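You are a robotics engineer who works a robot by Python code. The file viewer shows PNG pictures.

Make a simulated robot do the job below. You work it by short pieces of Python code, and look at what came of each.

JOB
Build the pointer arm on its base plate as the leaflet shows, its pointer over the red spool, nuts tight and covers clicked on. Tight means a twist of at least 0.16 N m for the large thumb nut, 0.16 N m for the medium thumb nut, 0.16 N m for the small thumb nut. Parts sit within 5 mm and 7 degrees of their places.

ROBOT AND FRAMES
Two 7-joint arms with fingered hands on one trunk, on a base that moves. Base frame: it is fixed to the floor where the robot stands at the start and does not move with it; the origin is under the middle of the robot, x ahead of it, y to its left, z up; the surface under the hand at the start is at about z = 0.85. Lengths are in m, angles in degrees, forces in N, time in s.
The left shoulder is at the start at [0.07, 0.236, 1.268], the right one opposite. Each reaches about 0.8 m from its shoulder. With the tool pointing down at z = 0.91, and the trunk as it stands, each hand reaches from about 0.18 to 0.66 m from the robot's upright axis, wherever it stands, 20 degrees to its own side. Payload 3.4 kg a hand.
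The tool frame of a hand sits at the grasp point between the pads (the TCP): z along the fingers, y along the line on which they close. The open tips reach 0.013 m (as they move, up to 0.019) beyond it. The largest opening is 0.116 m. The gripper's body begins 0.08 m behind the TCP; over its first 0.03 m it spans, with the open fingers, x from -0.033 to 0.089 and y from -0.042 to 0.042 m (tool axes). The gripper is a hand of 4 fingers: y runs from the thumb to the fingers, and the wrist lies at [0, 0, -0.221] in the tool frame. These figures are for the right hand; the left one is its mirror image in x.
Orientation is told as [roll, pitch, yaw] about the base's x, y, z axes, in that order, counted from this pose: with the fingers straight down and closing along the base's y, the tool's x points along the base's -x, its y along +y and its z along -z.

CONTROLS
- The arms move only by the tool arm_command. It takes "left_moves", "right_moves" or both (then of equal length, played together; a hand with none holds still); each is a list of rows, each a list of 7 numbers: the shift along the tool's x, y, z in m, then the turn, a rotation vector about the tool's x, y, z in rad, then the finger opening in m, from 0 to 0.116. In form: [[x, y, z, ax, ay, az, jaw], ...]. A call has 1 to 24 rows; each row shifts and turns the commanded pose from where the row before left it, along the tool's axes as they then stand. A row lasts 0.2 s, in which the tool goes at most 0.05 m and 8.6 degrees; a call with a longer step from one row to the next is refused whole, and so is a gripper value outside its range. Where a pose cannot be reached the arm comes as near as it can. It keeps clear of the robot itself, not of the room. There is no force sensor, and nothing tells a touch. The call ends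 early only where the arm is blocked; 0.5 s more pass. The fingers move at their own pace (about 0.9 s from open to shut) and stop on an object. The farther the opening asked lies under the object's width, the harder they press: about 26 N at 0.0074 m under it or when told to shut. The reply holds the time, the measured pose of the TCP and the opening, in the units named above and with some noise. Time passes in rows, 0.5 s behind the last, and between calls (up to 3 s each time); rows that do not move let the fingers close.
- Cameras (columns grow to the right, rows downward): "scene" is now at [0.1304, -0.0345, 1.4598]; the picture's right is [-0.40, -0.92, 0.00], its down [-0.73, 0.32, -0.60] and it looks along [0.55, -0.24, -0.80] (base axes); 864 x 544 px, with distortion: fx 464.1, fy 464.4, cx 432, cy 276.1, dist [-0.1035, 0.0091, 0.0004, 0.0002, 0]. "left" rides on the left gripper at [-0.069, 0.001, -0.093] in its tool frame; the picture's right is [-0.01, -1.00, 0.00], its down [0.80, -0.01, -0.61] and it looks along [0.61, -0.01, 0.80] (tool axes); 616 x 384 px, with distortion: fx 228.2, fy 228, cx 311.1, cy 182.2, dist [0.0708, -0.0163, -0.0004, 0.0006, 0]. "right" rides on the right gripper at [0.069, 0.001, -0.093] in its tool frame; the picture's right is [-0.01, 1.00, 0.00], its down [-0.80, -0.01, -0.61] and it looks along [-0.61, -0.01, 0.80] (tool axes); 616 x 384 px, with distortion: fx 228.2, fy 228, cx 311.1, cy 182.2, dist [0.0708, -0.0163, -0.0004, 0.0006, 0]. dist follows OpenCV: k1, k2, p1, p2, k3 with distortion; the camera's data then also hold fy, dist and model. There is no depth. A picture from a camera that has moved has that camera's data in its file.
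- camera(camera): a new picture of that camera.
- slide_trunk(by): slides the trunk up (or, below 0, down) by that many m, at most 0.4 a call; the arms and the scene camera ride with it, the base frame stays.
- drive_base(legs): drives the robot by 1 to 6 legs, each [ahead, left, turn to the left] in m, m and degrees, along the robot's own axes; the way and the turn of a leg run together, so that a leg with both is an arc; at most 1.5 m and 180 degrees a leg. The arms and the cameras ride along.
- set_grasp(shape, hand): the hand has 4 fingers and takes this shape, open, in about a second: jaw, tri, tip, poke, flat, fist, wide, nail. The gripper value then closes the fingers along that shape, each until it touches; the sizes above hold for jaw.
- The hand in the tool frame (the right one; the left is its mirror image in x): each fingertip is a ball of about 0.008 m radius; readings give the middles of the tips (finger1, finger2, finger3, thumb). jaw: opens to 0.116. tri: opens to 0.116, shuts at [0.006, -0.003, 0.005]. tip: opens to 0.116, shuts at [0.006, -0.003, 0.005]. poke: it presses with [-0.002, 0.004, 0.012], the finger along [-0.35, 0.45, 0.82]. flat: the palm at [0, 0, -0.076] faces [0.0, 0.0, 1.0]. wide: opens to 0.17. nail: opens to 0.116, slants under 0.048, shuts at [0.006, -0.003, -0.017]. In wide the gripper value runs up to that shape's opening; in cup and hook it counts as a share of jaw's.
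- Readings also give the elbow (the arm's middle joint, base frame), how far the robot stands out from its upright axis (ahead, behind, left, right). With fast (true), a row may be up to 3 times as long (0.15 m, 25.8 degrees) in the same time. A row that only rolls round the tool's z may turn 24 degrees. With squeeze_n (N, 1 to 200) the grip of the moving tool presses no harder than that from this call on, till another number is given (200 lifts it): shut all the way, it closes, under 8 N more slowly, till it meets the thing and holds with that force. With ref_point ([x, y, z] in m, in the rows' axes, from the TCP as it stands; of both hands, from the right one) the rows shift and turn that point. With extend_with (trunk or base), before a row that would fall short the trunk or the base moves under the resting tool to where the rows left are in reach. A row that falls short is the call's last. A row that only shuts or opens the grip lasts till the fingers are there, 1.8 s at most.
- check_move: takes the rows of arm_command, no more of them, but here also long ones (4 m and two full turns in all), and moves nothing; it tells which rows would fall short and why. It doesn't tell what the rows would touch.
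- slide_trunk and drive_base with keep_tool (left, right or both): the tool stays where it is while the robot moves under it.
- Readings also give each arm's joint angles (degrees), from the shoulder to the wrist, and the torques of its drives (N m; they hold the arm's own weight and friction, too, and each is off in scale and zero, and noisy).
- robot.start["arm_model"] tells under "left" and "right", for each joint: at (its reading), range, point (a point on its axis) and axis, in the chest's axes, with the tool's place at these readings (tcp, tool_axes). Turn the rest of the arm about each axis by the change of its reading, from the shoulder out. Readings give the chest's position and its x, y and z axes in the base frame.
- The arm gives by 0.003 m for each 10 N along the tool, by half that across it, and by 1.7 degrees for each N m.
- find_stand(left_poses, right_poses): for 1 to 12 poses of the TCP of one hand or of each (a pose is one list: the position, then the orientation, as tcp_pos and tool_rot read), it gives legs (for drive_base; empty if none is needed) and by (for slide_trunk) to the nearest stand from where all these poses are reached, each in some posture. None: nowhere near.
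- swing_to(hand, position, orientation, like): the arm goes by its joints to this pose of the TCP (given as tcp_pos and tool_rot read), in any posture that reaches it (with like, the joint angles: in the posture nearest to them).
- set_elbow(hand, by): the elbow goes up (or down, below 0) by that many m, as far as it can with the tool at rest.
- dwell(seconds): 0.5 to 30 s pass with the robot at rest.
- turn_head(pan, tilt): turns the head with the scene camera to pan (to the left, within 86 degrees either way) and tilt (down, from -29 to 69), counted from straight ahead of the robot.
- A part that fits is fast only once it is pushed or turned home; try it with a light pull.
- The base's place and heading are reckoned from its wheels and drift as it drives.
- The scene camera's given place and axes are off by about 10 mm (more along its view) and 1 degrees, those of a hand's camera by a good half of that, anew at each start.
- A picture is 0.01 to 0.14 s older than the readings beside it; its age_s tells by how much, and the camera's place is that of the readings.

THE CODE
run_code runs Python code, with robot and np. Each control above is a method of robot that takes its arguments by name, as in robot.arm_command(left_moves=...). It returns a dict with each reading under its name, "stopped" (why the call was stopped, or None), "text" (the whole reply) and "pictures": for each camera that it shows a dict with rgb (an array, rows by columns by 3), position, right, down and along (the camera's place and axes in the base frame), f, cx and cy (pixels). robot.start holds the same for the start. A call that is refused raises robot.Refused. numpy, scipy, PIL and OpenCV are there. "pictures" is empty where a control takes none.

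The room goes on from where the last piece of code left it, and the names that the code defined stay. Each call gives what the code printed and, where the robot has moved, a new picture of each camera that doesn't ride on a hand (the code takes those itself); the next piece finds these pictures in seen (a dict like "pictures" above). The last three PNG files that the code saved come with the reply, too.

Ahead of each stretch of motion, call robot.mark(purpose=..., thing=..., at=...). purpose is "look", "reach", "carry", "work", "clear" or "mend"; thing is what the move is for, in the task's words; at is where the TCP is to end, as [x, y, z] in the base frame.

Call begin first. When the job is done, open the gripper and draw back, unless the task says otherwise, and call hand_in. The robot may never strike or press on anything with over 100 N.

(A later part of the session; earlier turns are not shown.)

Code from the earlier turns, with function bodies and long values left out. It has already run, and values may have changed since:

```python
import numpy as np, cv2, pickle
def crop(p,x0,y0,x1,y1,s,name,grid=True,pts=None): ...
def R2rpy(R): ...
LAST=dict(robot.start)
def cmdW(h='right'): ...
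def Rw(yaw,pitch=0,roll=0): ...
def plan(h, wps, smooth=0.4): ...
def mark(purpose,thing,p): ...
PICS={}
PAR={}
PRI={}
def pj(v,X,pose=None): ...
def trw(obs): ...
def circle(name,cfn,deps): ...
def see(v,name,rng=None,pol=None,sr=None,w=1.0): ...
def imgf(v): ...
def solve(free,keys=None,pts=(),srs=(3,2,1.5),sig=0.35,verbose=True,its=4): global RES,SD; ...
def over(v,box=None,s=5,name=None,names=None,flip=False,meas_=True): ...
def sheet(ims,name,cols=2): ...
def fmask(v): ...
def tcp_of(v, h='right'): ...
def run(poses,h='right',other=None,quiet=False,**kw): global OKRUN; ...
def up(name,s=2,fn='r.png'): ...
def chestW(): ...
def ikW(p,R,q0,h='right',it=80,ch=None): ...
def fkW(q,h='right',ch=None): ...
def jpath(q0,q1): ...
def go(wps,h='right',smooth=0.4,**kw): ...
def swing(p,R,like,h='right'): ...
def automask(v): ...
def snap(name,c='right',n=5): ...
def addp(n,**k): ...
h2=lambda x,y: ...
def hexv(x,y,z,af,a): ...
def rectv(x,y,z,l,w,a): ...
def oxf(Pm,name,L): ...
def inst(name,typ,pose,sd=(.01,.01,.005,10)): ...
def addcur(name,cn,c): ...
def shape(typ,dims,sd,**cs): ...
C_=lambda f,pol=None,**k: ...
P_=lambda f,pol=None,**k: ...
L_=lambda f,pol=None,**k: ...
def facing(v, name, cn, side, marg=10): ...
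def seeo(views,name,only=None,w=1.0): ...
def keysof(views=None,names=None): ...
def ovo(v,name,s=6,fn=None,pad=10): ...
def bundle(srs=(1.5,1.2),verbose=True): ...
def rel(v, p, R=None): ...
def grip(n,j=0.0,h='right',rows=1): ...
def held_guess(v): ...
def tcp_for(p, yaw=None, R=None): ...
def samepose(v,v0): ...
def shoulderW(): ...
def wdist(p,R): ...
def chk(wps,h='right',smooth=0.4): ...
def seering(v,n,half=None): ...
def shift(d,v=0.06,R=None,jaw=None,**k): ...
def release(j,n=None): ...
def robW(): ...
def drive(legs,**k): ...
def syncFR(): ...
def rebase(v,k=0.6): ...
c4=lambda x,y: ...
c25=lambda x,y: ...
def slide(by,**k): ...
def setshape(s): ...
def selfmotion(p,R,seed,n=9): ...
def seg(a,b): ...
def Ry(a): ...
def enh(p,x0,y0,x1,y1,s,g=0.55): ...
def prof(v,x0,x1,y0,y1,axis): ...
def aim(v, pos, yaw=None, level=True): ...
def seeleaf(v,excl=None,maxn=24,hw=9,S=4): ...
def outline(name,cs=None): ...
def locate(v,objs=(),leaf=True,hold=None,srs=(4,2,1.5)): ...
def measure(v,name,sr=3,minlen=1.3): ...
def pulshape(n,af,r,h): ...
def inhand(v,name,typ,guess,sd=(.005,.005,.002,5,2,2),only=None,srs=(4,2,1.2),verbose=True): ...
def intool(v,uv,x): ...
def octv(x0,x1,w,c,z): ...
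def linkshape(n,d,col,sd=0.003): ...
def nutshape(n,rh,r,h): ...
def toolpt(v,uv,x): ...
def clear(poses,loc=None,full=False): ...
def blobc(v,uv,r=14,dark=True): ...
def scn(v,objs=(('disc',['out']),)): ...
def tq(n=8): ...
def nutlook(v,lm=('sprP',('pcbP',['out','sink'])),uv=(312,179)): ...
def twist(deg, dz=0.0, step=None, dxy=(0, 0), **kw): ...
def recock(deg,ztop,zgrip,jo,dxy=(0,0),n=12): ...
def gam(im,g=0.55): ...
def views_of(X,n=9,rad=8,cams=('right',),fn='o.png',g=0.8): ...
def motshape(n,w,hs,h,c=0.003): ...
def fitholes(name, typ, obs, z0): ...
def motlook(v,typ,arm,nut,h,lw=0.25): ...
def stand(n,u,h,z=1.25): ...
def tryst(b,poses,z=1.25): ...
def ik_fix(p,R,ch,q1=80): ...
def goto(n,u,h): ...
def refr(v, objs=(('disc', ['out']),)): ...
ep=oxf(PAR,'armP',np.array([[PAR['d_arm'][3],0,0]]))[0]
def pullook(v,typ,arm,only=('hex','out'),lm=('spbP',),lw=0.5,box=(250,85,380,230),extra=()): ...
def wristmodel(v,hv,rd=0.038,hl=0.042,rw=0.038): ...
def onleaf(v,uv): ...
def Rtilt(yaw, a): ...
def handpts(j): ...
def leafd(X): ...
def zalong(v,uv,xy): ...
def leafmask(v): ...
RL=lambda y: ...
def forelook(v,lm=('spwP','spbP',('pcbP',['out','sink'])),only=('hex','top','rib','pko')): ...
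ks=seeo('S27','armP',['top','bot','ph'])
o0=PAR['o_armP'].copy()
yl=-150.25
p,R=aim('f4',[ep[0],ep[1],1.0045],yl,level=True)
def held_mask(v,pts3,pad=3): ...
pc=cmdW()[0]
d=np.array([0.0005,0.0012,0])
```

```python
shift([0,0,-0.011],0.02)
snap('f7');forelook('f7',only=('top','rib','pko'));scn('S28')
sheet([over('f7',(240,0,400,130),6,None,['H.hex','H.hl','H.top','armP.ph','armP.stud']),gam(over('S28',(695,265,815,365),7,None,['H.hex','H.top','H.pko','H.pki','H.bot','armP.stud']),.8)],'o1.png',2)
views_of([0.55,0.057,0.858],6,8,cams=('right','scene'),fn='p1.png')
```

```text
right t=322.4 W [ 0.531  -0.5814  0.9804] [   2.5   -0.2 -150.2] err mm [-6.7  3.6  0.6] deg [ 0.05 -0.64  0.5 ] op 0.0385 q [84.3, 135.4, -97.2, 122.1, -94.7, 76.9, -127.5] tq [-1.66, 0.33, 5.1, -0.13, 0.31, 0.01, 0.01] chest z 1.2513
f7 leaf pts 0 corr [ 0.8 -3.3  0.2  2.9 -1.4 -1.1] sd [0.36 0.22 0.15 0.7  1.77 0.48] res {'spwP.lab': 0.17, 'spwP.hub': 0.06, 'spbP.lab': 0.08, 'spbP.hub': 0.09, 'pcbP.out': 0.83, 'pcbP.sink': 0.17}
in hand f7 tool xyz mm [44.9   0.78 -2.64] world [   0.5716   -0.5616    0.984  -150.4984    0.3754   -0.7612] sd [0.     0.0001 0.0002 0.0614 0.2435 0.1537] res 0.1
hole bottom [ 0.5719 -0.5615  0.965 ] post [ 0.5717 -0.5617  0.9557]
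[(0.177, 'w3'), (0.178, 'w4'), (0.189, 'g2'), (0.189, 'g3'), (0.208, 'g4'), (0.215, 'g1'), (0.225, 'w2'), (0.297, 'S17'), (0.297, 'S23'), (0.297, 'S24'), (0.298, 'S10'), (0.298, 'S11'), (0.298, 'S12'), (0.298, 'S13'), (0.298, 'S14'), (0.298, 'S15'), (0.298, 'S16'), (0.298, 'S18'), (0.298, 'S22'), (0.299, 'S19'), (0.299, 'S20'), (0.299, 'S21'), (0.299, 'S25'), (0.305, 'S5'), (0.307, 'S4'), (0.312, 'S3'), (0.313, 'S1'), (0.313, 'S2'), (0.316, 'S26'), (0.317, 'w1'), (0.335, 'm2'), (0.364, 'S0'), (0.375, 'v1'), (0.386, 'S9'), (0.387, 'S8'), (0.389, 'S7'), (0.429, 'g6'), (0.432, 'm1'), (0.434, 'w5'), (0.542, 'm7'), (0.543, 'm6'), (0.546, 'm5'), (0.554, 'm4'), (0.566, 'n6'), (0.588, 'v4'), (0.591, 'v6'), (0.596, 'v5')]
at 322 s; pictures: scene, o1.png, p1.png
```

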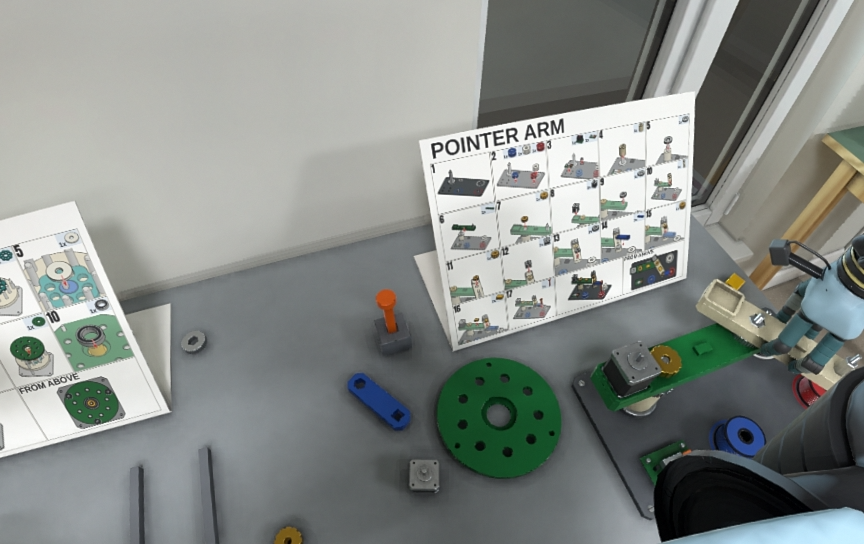

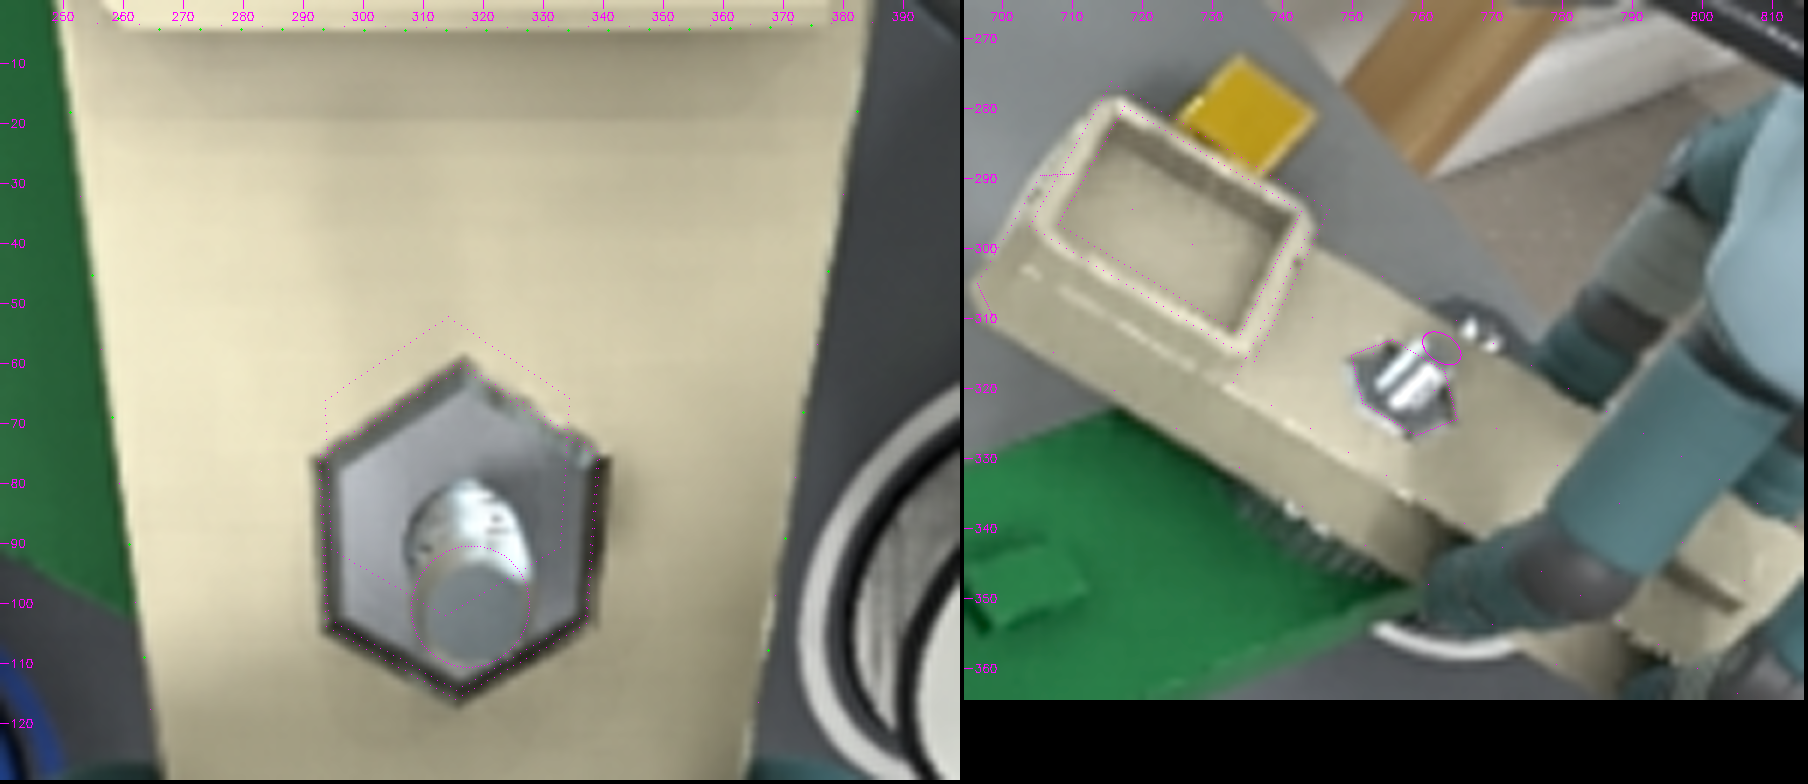

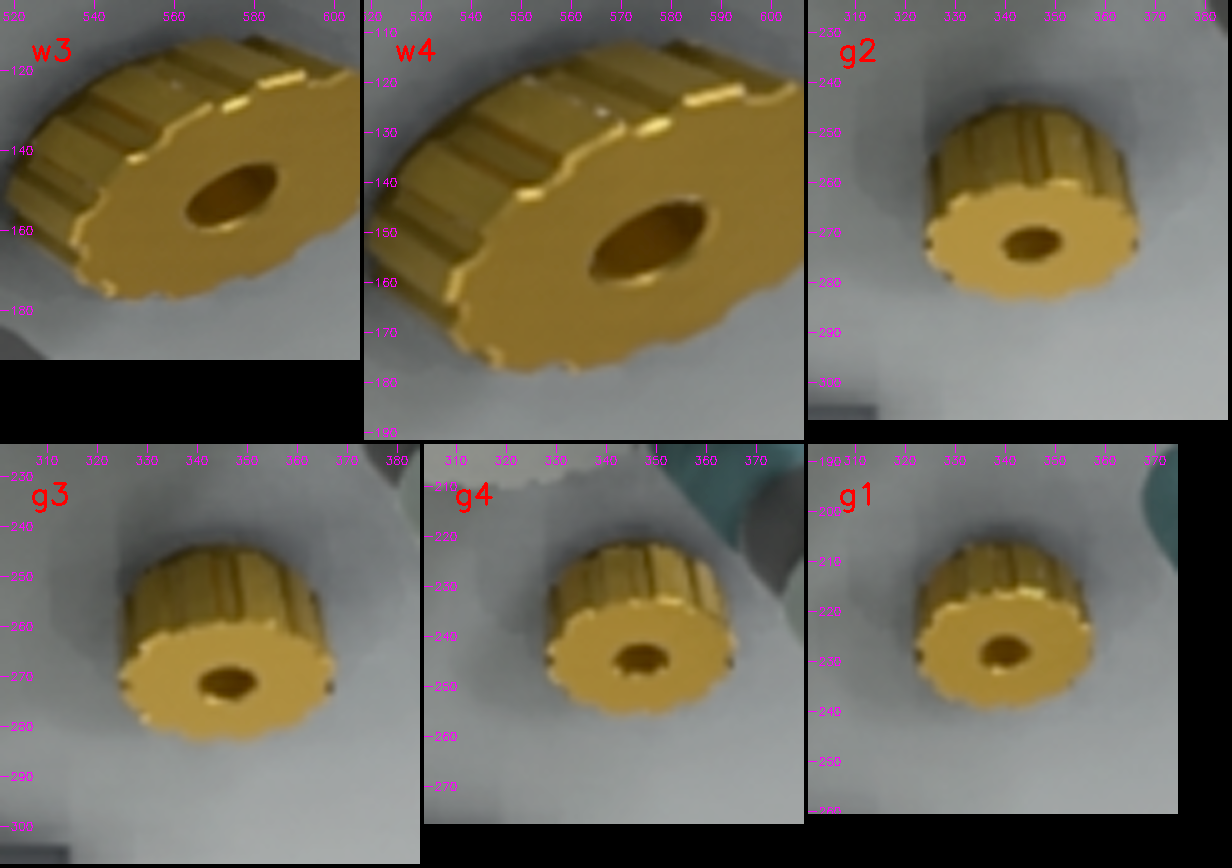

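```python
inst('foreP','fore',[ep[0],ep[1],0.984,-150.4,0,0],(.0005,.0005,.001,1,.7,.7))
nutshape('nutM',.0043,.0158,.0135)
c,e=trw([('w3',(574,151.5)),('g2',(345.5,272.5)),('g1',(340,228.2))]);print(c,e)
inst('nutM','nutM',[*c,0],(.005,.005,.003,.01))
ks=seeo(['w3','g2','g1','g4'],'nutM',['hole','out','outn','foot'])+seeo(['S24','S25'],'nutM',['hole','out']);solve(['o_nutM','d_nutM'],keys=ks,srs=(3,2))
rebase('f7',0)
m=PAR['o_nutM'].copy();hov=np.array([m[0],m[1],0.90]);p0=cmdW()[0]
wps=[(p0+[0,0,0.035],None,None,0.12),([0.575,-0.54,1.065],Rw(212),0.045),([0.65,-0.40,1.065],Rw(217),0.04),([0.675,-0.24,1.04],Rw(222),0.035),([0.64,-0.06,0.98],Rw(228),0.032),([m[0]+.005,m[1]-.005,0.93],Rw(233),0.03,0.2),(hov,None,0.03,0.1)]
mark('clear','beige forearm',p0+[0,0,0.05])
release(0.058)
P=plan('right',wps);clear(P);assert chk(wps)
run(P[:3],quiet=True)
mark('reach','medium thumb nut',[m[0],m[1],0.863])
run(P[3:])
snap('k1');up('k1');scn('S29')
```

```text
[0.5487 0.0573 0.863 ] [array([0.6, 0.3]), array([ 0. , -0.3]), array([-0.2, -0. ])]
med|r| {'S24': 0.42, 'S25': 0.29, 'g1': 0.28, 'g2': 0.34, 'g4': 0.84, 'w3': 0.65}
o_nutM [ 0.5489  0.0563  0.8639 -0.    ] sd [0.     0.0001 0.0001 0.01  ]
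d_nutM [0.0043 0.0154 0.0135] sd [0.     0.     0.0001]
min leaf 0.096 wall 0.236
right t=330.9 W [0.5431 0.0568 0.8972] [   0.4   -0.2 -126.5] err mm [-5.8  0.5 -2.8] deg [-0.4  -0.2   0.48] op 0.0309 q [69.4, 1.1, -100.4, 107.8, -113.1, 86.8, -28.9] tq [8.42, -1.84, 5.74, 1.95, 0.0, 0.01, 0.09] chest z 1.2494
at 331 s; pictures: scene, r.png
```

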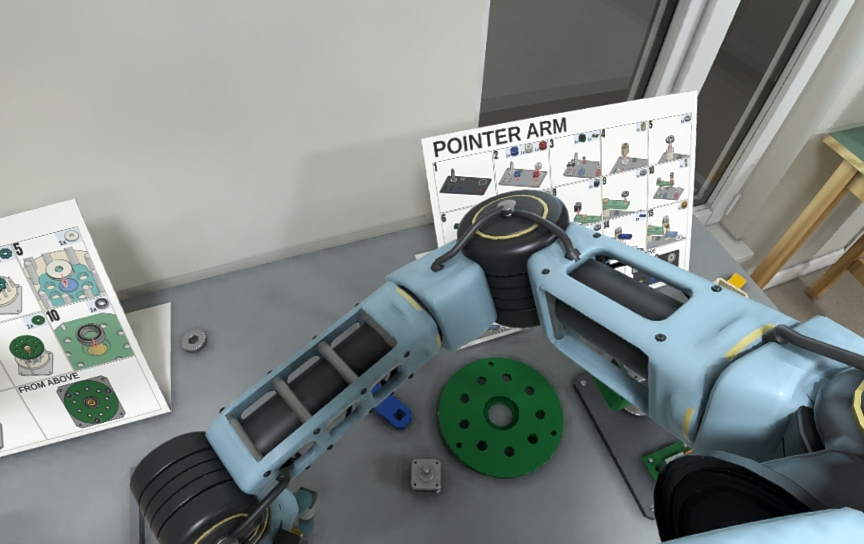

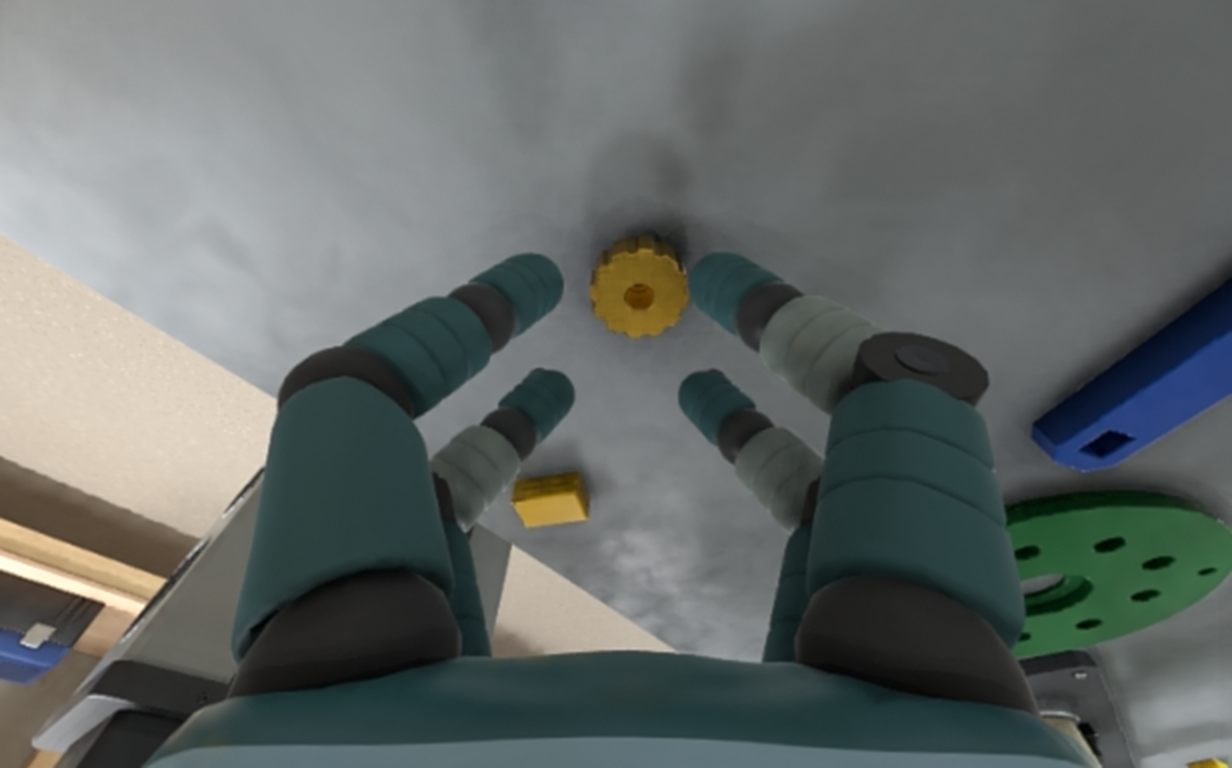

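```python
PRI['v_k1']=(np.zeros(6),np.array([.002,.002,.0007,.0015,.0015,.0015]))
ks=seeo('k1','nutM',['hole','out','outn']);solve(['v_k1'],keys=ks,srs=(6,3,2),verbose=False);print(PAR['v_k1']*1000)
t,R=tcp_of('k1');print(t,R.T@(PAR['o_nutM'][:3]-t))
p,R=rel('k1',PAR['o_nutM'][:3]+[0,0,0.0003],Rw(233));print(p-cmdW()[0])
go([(p+[0,0,.018],R,0.028,0.06),(p,R,0.026,0.05)],smooth=0.3)
snap('k2');c,ax=blobc('k2',(313,179),12);print(c,ax,toolpt('k2',c,0.0))
crop(PICS['k2'],250,110,375,230,6,'o1.png');print(LAST['right_fingertips'])
```

```text
[ 1.5837 -1.9597 -1.1096  0.1718 -0.4428  0.0981]
[0.5447 0.0573 0.8945] [0.0015 0.0037 0.0306]
[ 0.0041 -0.0011 -0.0303]
right t=332.2 W [0.5475 0.0555 0.8666] [  -0.1   -0.1 -126.9] err mm [-5.5  0.3 -3.1] deg [-0.2  -0.28  0.47] op 0.0268 q [67.3, 1.8, -103.3, 105.0, -115.7, 83.1, -30.4] tq [8.45, -2.84, 5.64, 1.51, 0.02, -0.02, 0.09] chest z 1.2494
[312.4262 176.1558] [13.8889 17.417 ] [ 0.     -0.0006  0.0023]
[[0.0192, 0.0213, 0.0048], [-0.0191, 0.0218, 0.0046], [-0.0193, -0.021, 0.0052], [0.0182, -0.0212, 0.0045]]
at 332 s; pictures: scene, o1.png
```

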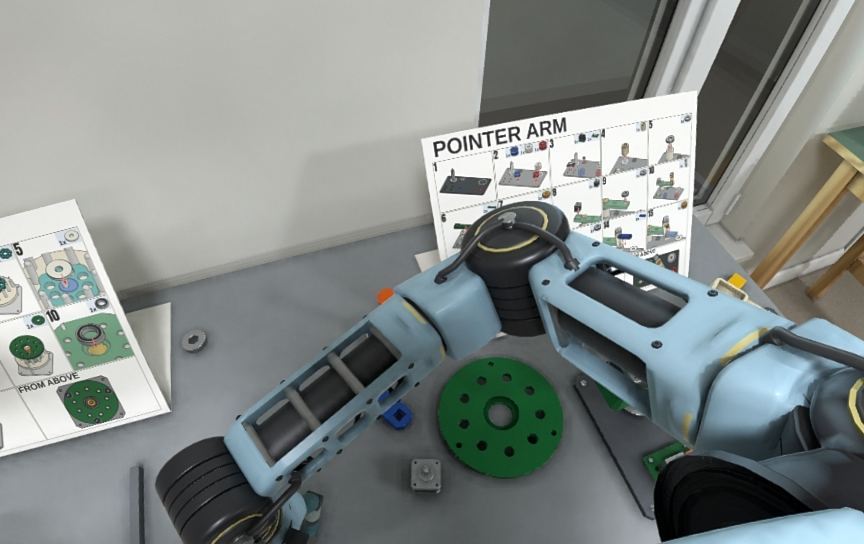

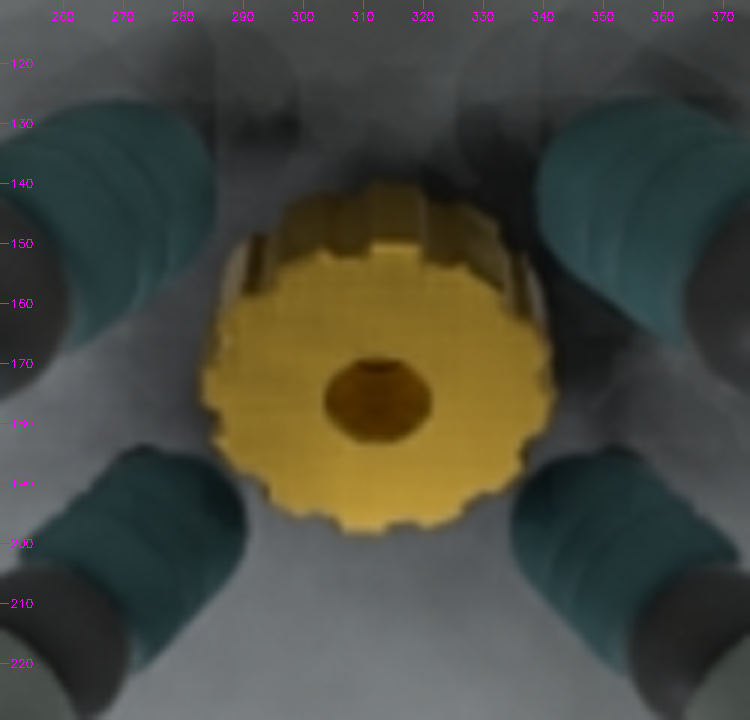

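```python
shift([0,0,-0.0024],0.02)
grip(12)
snap('k3');c,ax=blobc('k3',(313,179),12);print(c,ax,toolpt('k3',c,0.0))
crop(PICS['k3'],250,110,375,230,6,'o1.png');
```

```text
right t=333.3 W [0.5469 0.0564 0.8648] [  -0.2   -0.1 -126.8] err mm [-6.1  1.2 -2.5] deg [-0.14 -0.2   0.57] op 0.0268 q [67.1, 1.6, -103.6, 104.5, -116.0, 82.7, -30.5] tq [8.39, -2.93, 5.66, 1.65, 0.06, 0.04, 0.13] chest z 1.2494
right t=334.8 W [0.5469 0.0564 0.8645] [  -0.2   -0.1 -126.8] err mm [-6.1  1.2 -2.8] deg [-0.14 -0.2   0.57] op 0.0088 q [67.0, 1.6, -103.7, 104.5, -116.1, 82.7, -30.5] tq [8.79, -2.67, 5.93, 2.0, 0.08, 0.06, 0.11] chest z 1.2494
 tips [[0.0203, 0.0066, 0.0028], [-0.0189, 0.0093, 0.0039], [-0.019, -0.0083, 0.0041], [0.0188, -0.0102, 0.0034]]
[310.7422 180.6098] [13.7709 17.7129] [ 0.     -0.0014 -0.0017]
at 335 s; pictures: scene, o1.png
```

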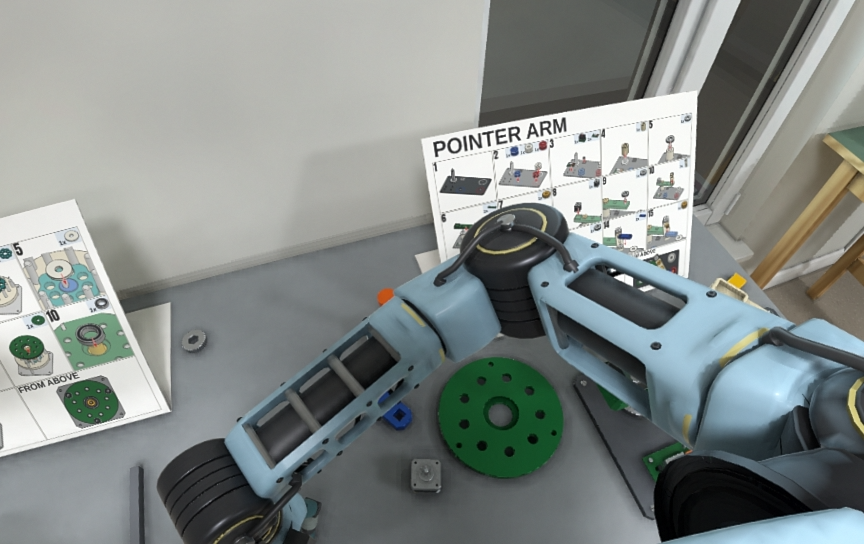

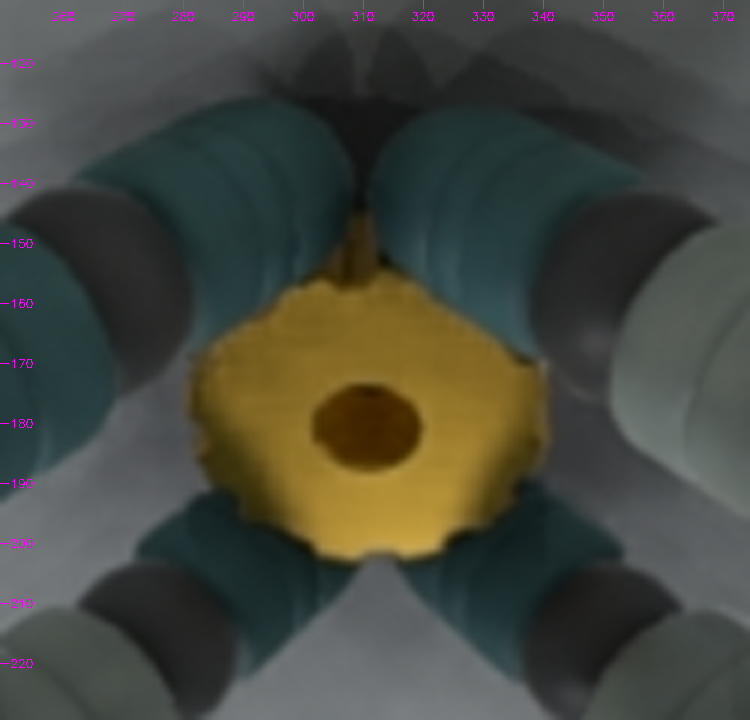

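```python
p0=cmdW()[0];pT=np.array([ep[0],ep[1],1.018])
wps=[(p0+[0,0,.03],None,None,0.12),([0.64,-0.06,0.97],Rw(236)),([0.675,-0.24,1.035],Rw(242)),([0.655,-0.41,1.05],Rw(248)),([0.59,-0.54,1.04],Rw(254)),(pT,Rw(255),None,0.1)]
clear(plan('right',wps));mark('carry','medium thumb nut',[ep[0],ep[1],1.002])
go(wps)
snap('k4');up('k4');scn('S30')
```

```text
min leaf 0.105 wall 0.257
right t=340.6 W [ 0.5697 -0.5602  1.0183] [   0.3   -0.2 -104.7] err mm [-2.   1.5  0.3] deg [-0.27 -0.24  0.28] op 0.0073 q [86.0, 127.9, -90.8, 120.9, -90.1, 85.0, -167.1] tq [-0.38, 0.04, 6.45, -0.01, 0.18, 0.14, 0.14] chest z 1.2543
at 341 s; pictures: scene, r.png
```

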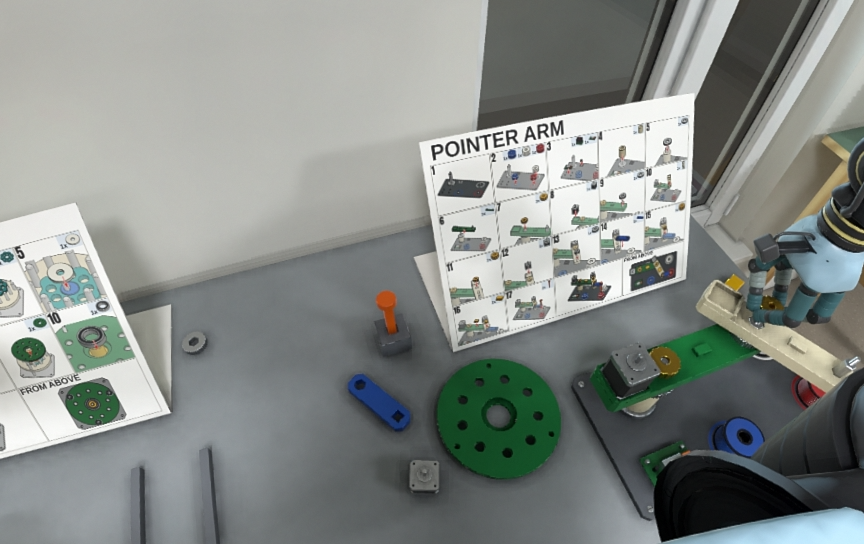

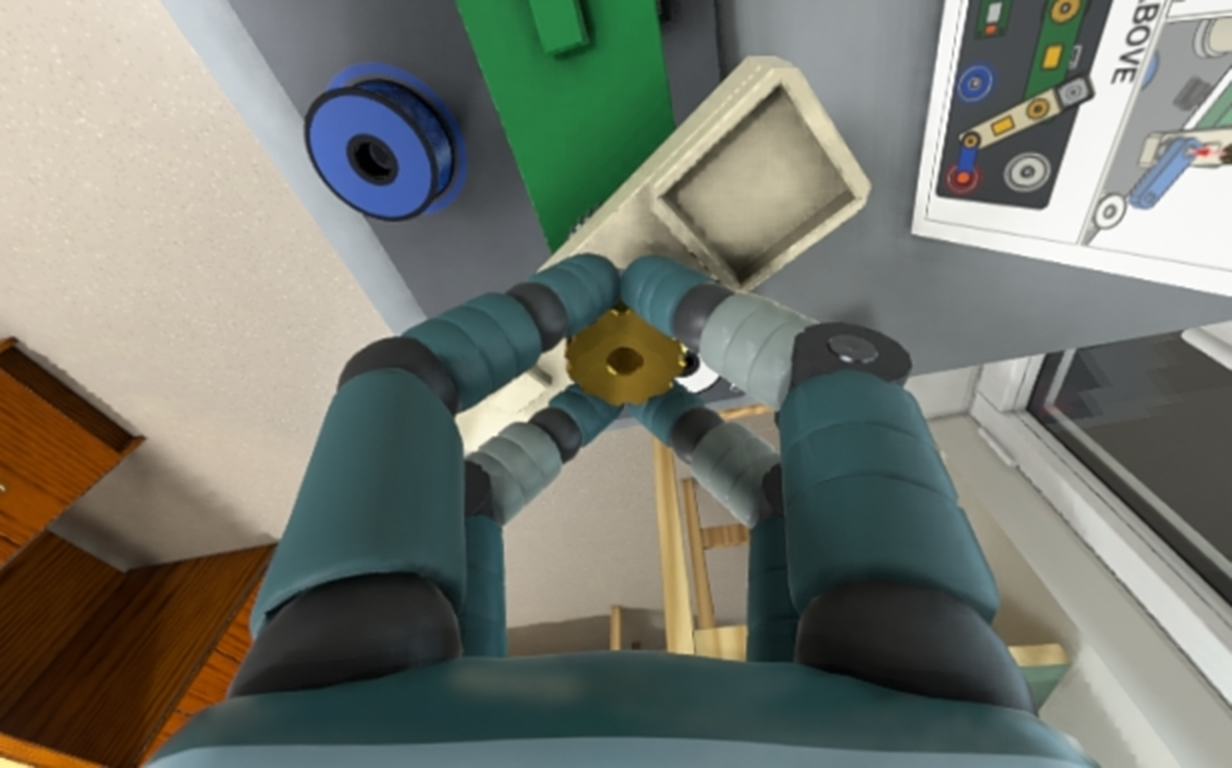

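```python
PRI['v_k4']=(np.zeros(6),np.array([.002]*6))
locate('k4',['spbP'])
ks=seeo('k4','foreP',['pko','pki','bot'])+seeo('S30','foreP',['pko','pki','ph']);solve(['o_foreP'],keys=ks,srs=(3,2))
c,ax=blobc('k4',(312,180),11);t,R=tcp_of('k4');l=toolpt('k4',c,0.0);print(c,l,t,t+R@l,cmdW()[0])
uv=pj('S30',t+R@l)[0];c2,ax=blobc('S30',uv,6);X,e=trw([('k4',c),('S30',c2)]);print(uv,c2,X,R.T@(X-t),e)
sheet([over('k4',(215,0,445,215),4,None,['foreP.pko','foreP.pki','foreP.bot','armP.top','armP.rib']),gam(crop(PICS['S30'],735,275,805,345,10,None,pts=[uv,c2]),.7)],'o1.png')
```

```text
k4 leaf pts 18 corr [ 0.6 -1.1  1.  -0.2 -2.1 -0.2] sd [0.46 0.35 0.13 1.51 1.45 0.44] res {'spbP.lab': 0.1, 'spbP.hub': 0.18, 'pt': 0.07}
med|r| {'S30': 0.29, 'k4': 0.26}
o_foreP [   0.5714   -0.561     0.9836 -150.2136    1.5249   -0.6845] sd [0.0001 0.0001 0.0002 0.1183 0.1683 0.1993]
[311.7963 179.7764] [ 0.     -0.0009 -0.001 ] [ 0.572  -0.5606  1.0173] [ 0.5711 -0.5603  1.0183] [ 0.5717 -0.5617  1.018 ]
[771.5765 305.9081] [771.6393 305.7874] [ 0.5711 -0.5602  1.0186] [ 0.0002 -0.0009 -0.0013] [array([-0. ,  0.1]), array([-0.,  0.])]
at 341 s; pictures: o1.png
```

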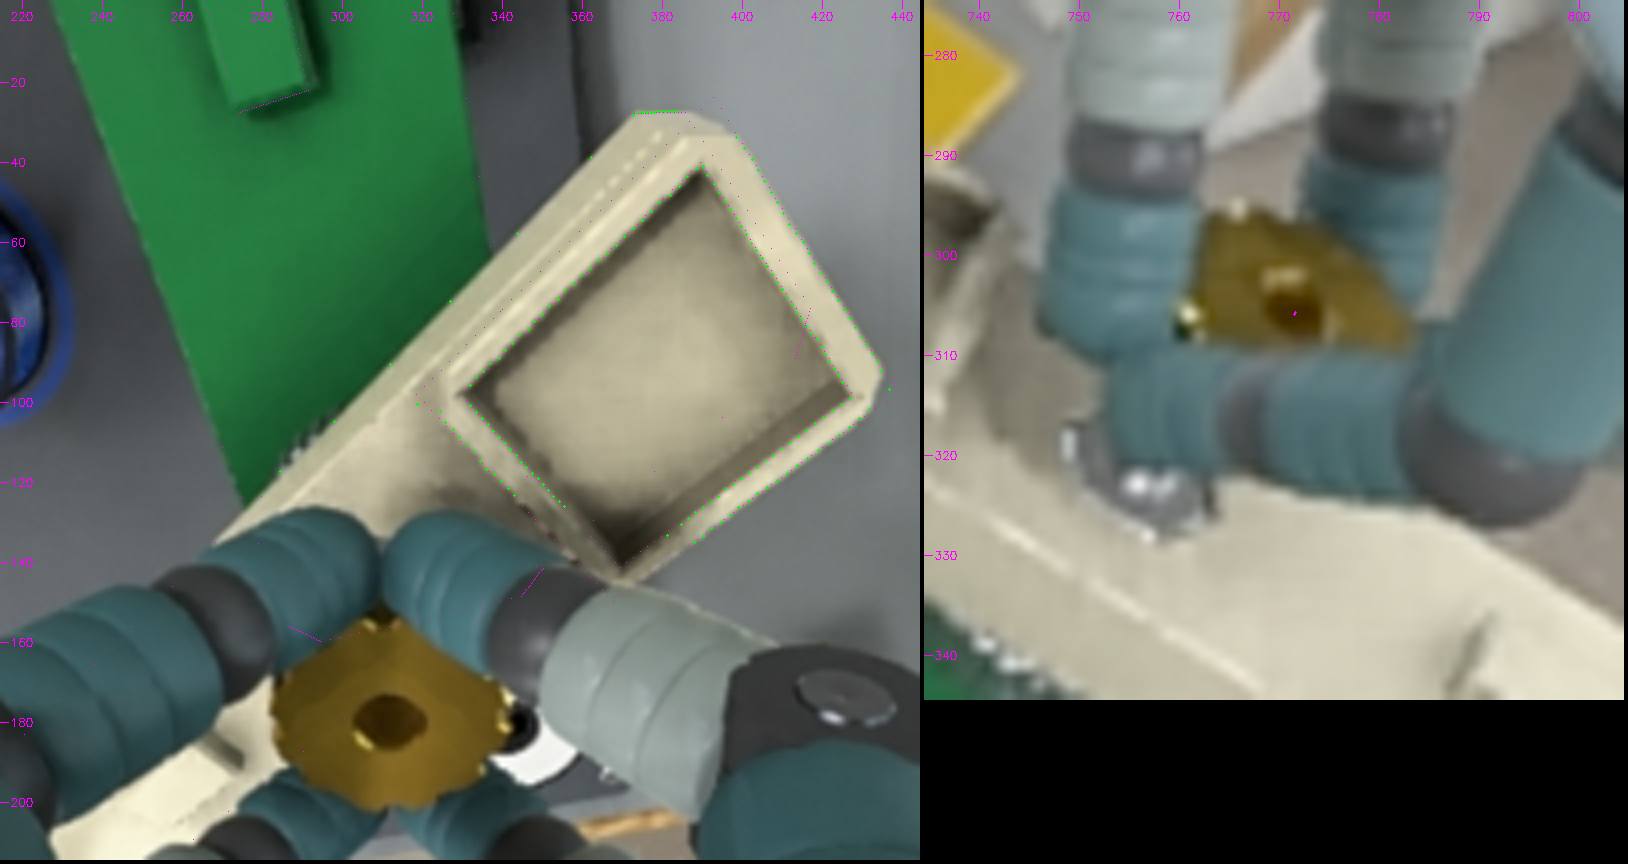

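```python
def nutlook(v,lm=('spbP',),uv=(312,180),r=11):
    snap(v);PRI['v_'+v]=(np.zeros(6),np.array([.002]*6));locate(v,lm)
    try:c,ax=blobc(v,uv,r)
    except Exception:c=np.array(uv,float)
    t,R=tcp_of(v);l=toolpt(v,c,0.0);print('tcp',t,R2rpy(R).round(1),'cmd',cmdW()[0],'hole px',c.round(2),'tool',(l*1000).round(2),'nut top',t+R@l,'tips',LAST['right_fingertips'])
pc=cmdW()[0];d=np.array([0.0005,-0.0012,0])
go([(pc+d+[0,0,-0.005],None,None,0.03),(pc+d+[0,0,-0.0125],None,None,0.02)],smooth=0.2)
nutlook('k5');scn('S31')
sheet([gam(crop(PICS['k5'],260,120,365,225,6,None),.7),gam(crop(PICS['S31'],735,275,805,345,9,None),.7)],'o1.png')
```

```text
right t=342.1 W [ 0.5718 -0.5624  1.0044] [   0.3   -0.1 -104.7] err mm [-0.4  0.5 -1.1] deg [-0.17 -0.26  0.28] op 0.0073 q [85.4, 127.3, -92.8, 120.2, -91.0, 82.7, -167.1] tq [-0.33, 0.17, 6.19, -0.56, 0.12, 0.01, 0.1] chest z 1.2543
k5 leaf pts 16 corr [ 0.9 -1.2 -0.1 -0.6 -1.6  0.4] sd [0.44 0.34 0.13 1.53 1.42 0.43] res {'spbP.lab': 0.1, 'spbP.hub': 0.19, 'pt': 0.07}
tcp [ 0.5732 -0.5619  1.0051] [   0.4    0.1 -104.7] cmd [ 0.5722 -0.5629  1.0055] hole px [311.83 179.88] tool [ 0.   -0.87 -1.06] nut top [ 0.5723 -0.5617  1.0061] tips [[0.0191, 0.0058, 0.0033], [-0.0191, 0.008, 0.0041], [-0.0197, -0.0082, 0.0025], [0.0189, -0.0094, 0.0033]]
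at 342 s; pictures: scene, o1.png
```

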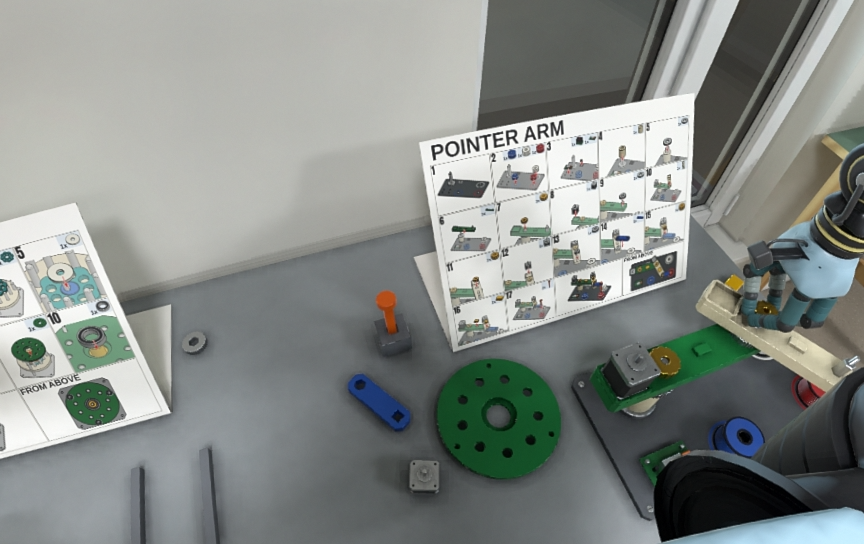

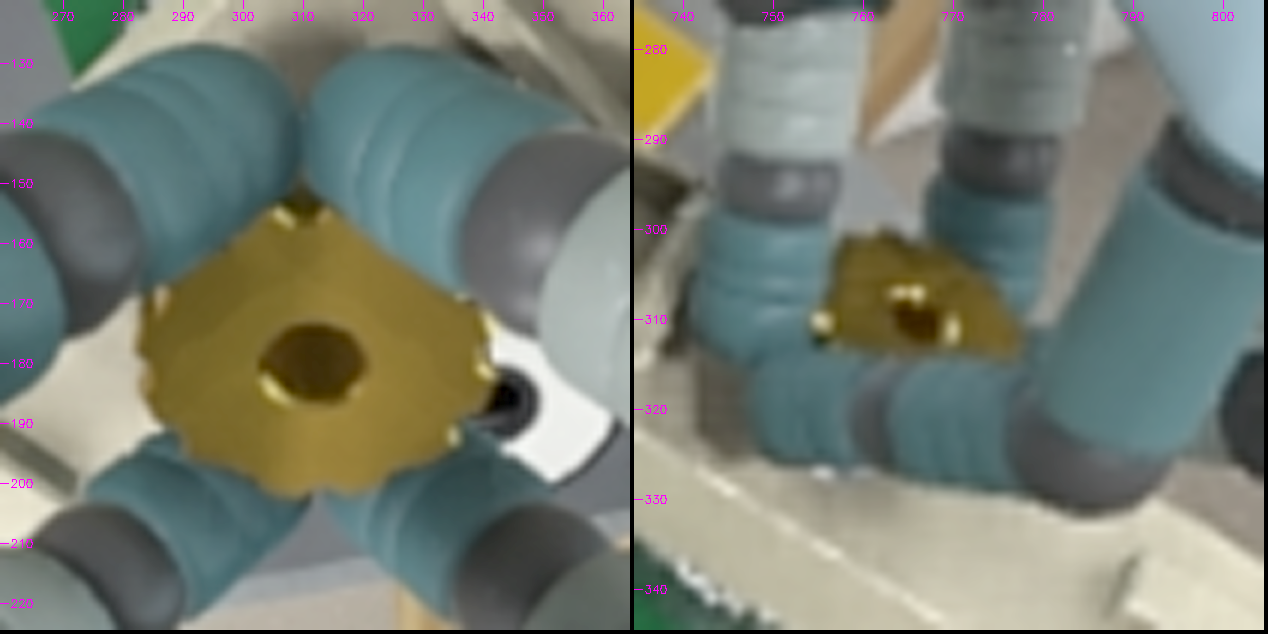

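```python
shift([-0.0006,0.0002,-0.005],0.015)
nutlook('k6');scn('S31')
sheet([gam(crop(PICS['k6'],260,120,365,225,6,None),.7),gam(crop(PICS['S31'],735,275,805,345,9,None),.7)],'o1.png')
```

```text
right t=343.4 W [ 0.5717 -0.5615  1.0017] [   0.3   -0.1 -104.7] err mm [0.1 1.2 1.2] deg [-0.17 -0.26  0.28] op 0.0073 q [85.2, 127.4, -93.6, 120.2, -91.3, 81.8, -167.1] tq [-0.34, 0.23, 5.28, 0.24, 0.43, 0.11, 0.06] chest z 1.2543
k6 leaf pts 15 corr [ 1.5 -1.9 -0.1 -0.2 -1.8  0.3] sd [0.43 0.33 0.13 1.5  1.39 0.44] res {'spbP.lab': 0.08, 'spbP.hub': 0.19, 'pt': 0.11}
tcp [ 0.5721 -0.5619  1.0003] [   0.4    0.1 -104.7] cmd [ 0.5716 -0.5627  1.0005] hole px [312.03 180.33] tool [ 0.   -0.77 -1.45] nut top [ 0.5713 -0.5617  1.0018] tips [[0.0191, 0.0058, 0.0033], [-0.0191, 0.0077, 0.0038], [-0.0197, -0.0082, 0.0025], [0.0189, -0.0094, 0.0033]]
at 343 s; pictures: scene, o1.png
```

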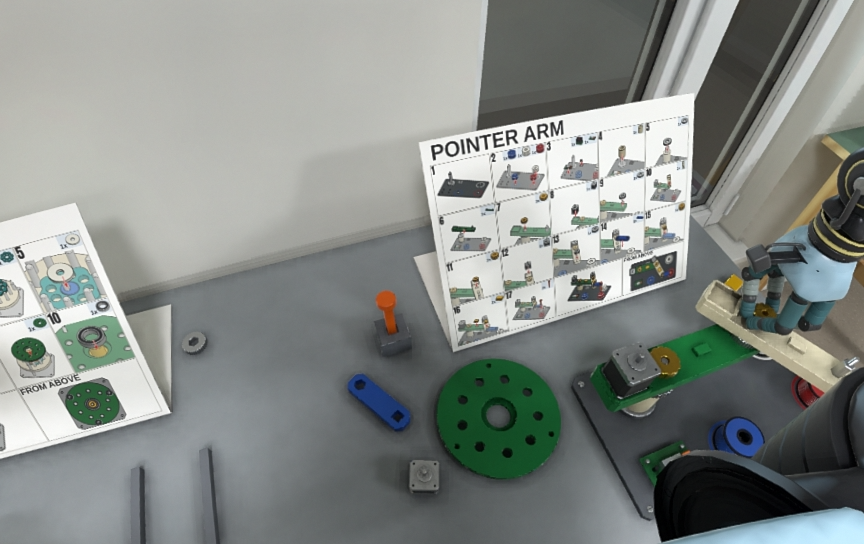

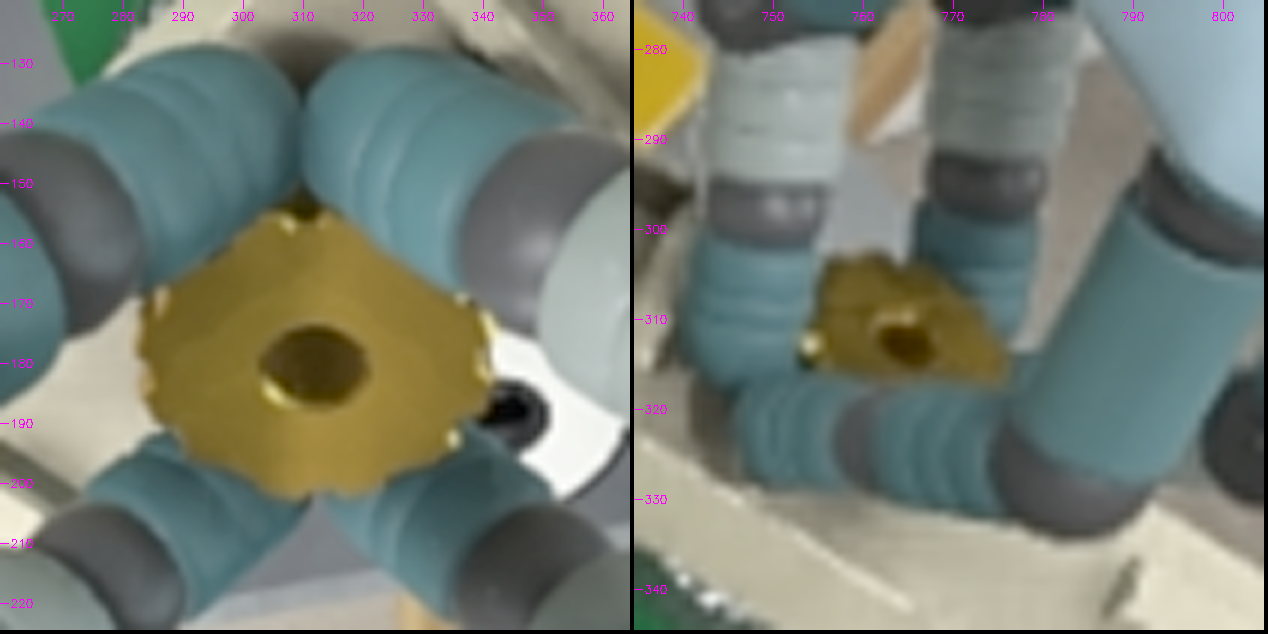

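```python
mark('work','medium thumb nut',[ep[0],ep[1],0.998])
twist(330,step=20.7)
nutlook('k7');scn('S31')
sheet([gam(crop(PICS[v],260,120,365,225,6,None),.6) for v in ['k6','k7']],'o1.png')
```

```text
right t=347.3 W [ 0.5719 -0.5622  0.9997] [  0.2   0.  -74.4] err mm [ 0.3  0.6 -0.8] deg [ 0.05 -0.19  0.58] op 0.0081 q [87.9, 127.6, -94.2, 120.2, -91.7, 84.0, 162.2] tq [-0.39, 0.62, 6.21, -0.69, 0.04, 0.02, 0.15] chest z 1.2503
k7 leaf pts 24 corr [ 1.1 -0.8  1.9 -0.9  0.4 -0.3] sd [0.38 0.19 0.17 0.9  1.29 0.35] res {'spbP.lab': 0.09, 'spbP.hub': 0.07, 'pt': 0.06}
tcp [ 0.5725 -0.5613  0.9998] [  0.2   0.2 -74.5] cmd [ 0.5716 -0.5627  1.0005] hole px [312.51 179.93] tool [ 0.   -0.53 -1.11] nut top [ 0.572  -0.5614  1.0009] tips [[0.0191, 0.0058, 0.0033], [-0.0198, 0.0091, 0.0032], [-0.0197, -0.0082, 0.0025], [0.0189, -0.0094, 0.0033]]
at 347 s; pictures: scene, o1.png
```

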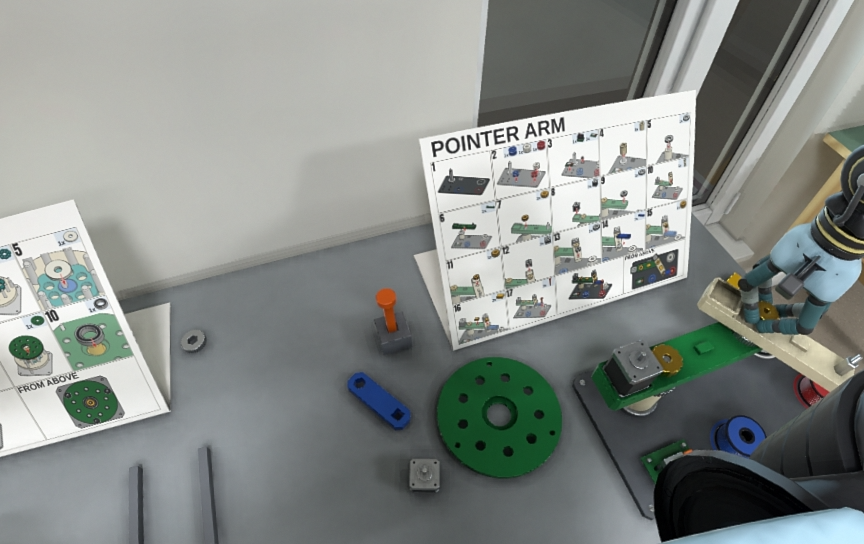

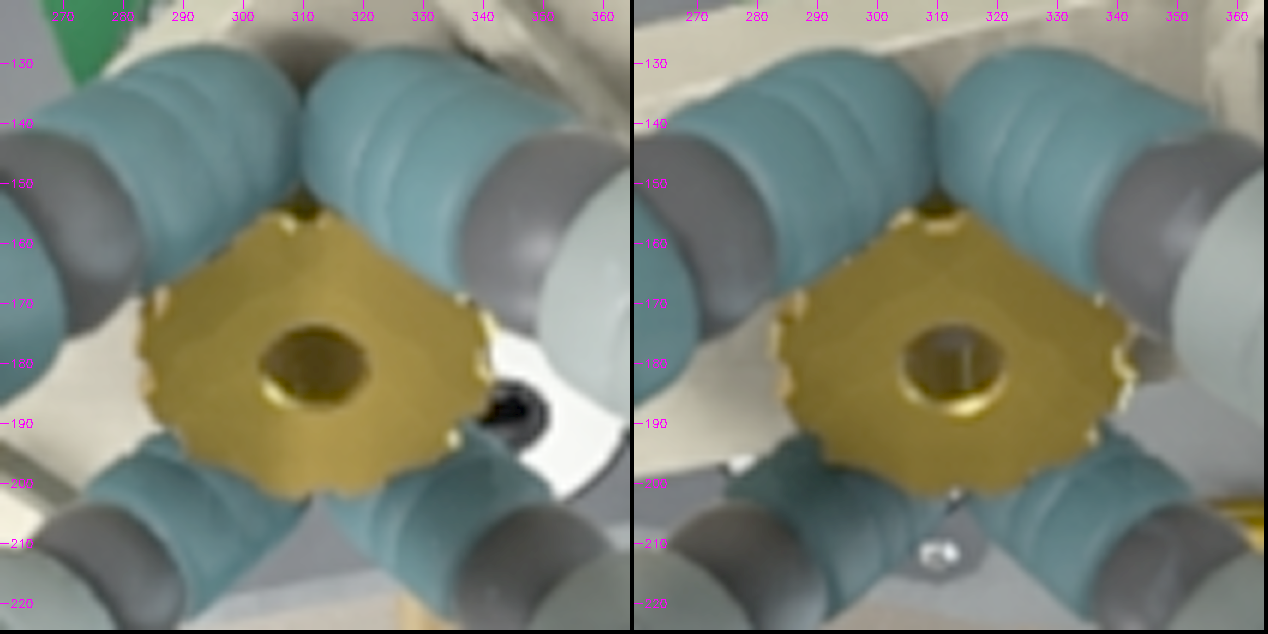

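```python
recock(330,1.0075,1.001,0.022,dxy=(-0.0002,0.0))
nutlook('k8')
twist(330,step=20.7)
nutlook('k9')
sheet([gam(crop(PICS[v],260,120,365,225,6,None),.6) for v in ['k8','k9']],'o1.png')
```

```text
right t=351.4 W [ 0.5717 -0.5612  1.0034] [   0.9    0.4 -104.1] err mm [0.3 1.5 2.4] deg [ 0.16 -0.97  0.87] op 0.0224 q [85.5, 128.0, -92.6, 120.5, -90.6, 82.4, -168.1] tq [-1.45, 0.49, 2.97, 0.47, 0.57, 0.45, 0.0] chest z 1.2503
right t=352.7 W [ 0.5719 -0.5609  1.003 ] [   0.9    0.4 -104.2] err mm [0.5 1.8 2. ] deg [ 0.16 -0.97  0.77] op 0.0086 q [85.5, 128.0, -92.6, 120.4, -90.5, 82.5, -168.1] tq [-0.91, -0.43, 5.28, 0.32, 0.44, 0.0, 0.16] chest z 1.2502
 tips [[0.0189, 0.0108, 0.0042], [-0.0194, 0.0122, 0.0042], [-0.0182, -0.0144, 0.0038], [0.0199, -0.0094, 0.0036]]
k8 leaf pts 3 corr [ 1.2 -1.2  0.5 -1.2 -2.7  1.2] sd [0.46 0.42 0.19 1.87 1.53 0.64] res {'spbP.lab': 0.1, 'spbP.hub': 0.24}
tcp [ 0.5723 -0.5611  1.0023] [   0.9    0.5 -104.2] cmd [ 0.5714 -0.5627  1.001 ] hole px [312.41 178.1 ] tool [ 0.   -0.57  0.51] nut top [ 0.5718 -0.561   1.0017] tips [[0.0189, 0.0108, 0.0042], [-0.0194, 0.0122, 0.0042], [-0.0182, -0.0144, 0.0038], [0.0199, -0.0094, 0.0036]]
right t=356.6 W [ 0.5718 -0.5602  1.0006] [  0.1  -0.2 -74.4] err mm [ 0.4  2.6 -0.4] deg [-0.17 -0.15  0.58] op 0.0071 q [90.1, 127.5, -95.5, 120.4, -93.0, 85.2, 162.8] tq [0.2, -0.39, 6.25, -0.18, 0.11, -0.03, 0.14] chest z 1.252
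k9 leaf pts 24 corr [ 1.5  1.   0.7 -0.3  0.5 -3.1] sd [0.38 0.19 0.17 0.91 1.3  0.36] res {'spbP.lab': 0.09, 'spbP.hub': 0.1, 'pt': 0.07}
tcp [ 0.5731 -0.5607  1.0006] [ -0.   -0.2 -74.6] cmd [ 0.5714 -0.5627  1.001 ] hole px [311.86 178.29] tool [ 0.   -0.88  0.34] nut top [ 0.5722 -0.561   1.0003] tips [[0.0189, 0.0079, 0.0034], [-0.019, 0.0089, 0.0041], [-0.0187, -0.0094, 0.0026], [0.0199, -0.0067, 0.0038]]
at 357 s; pictures: scene, o1.png
```

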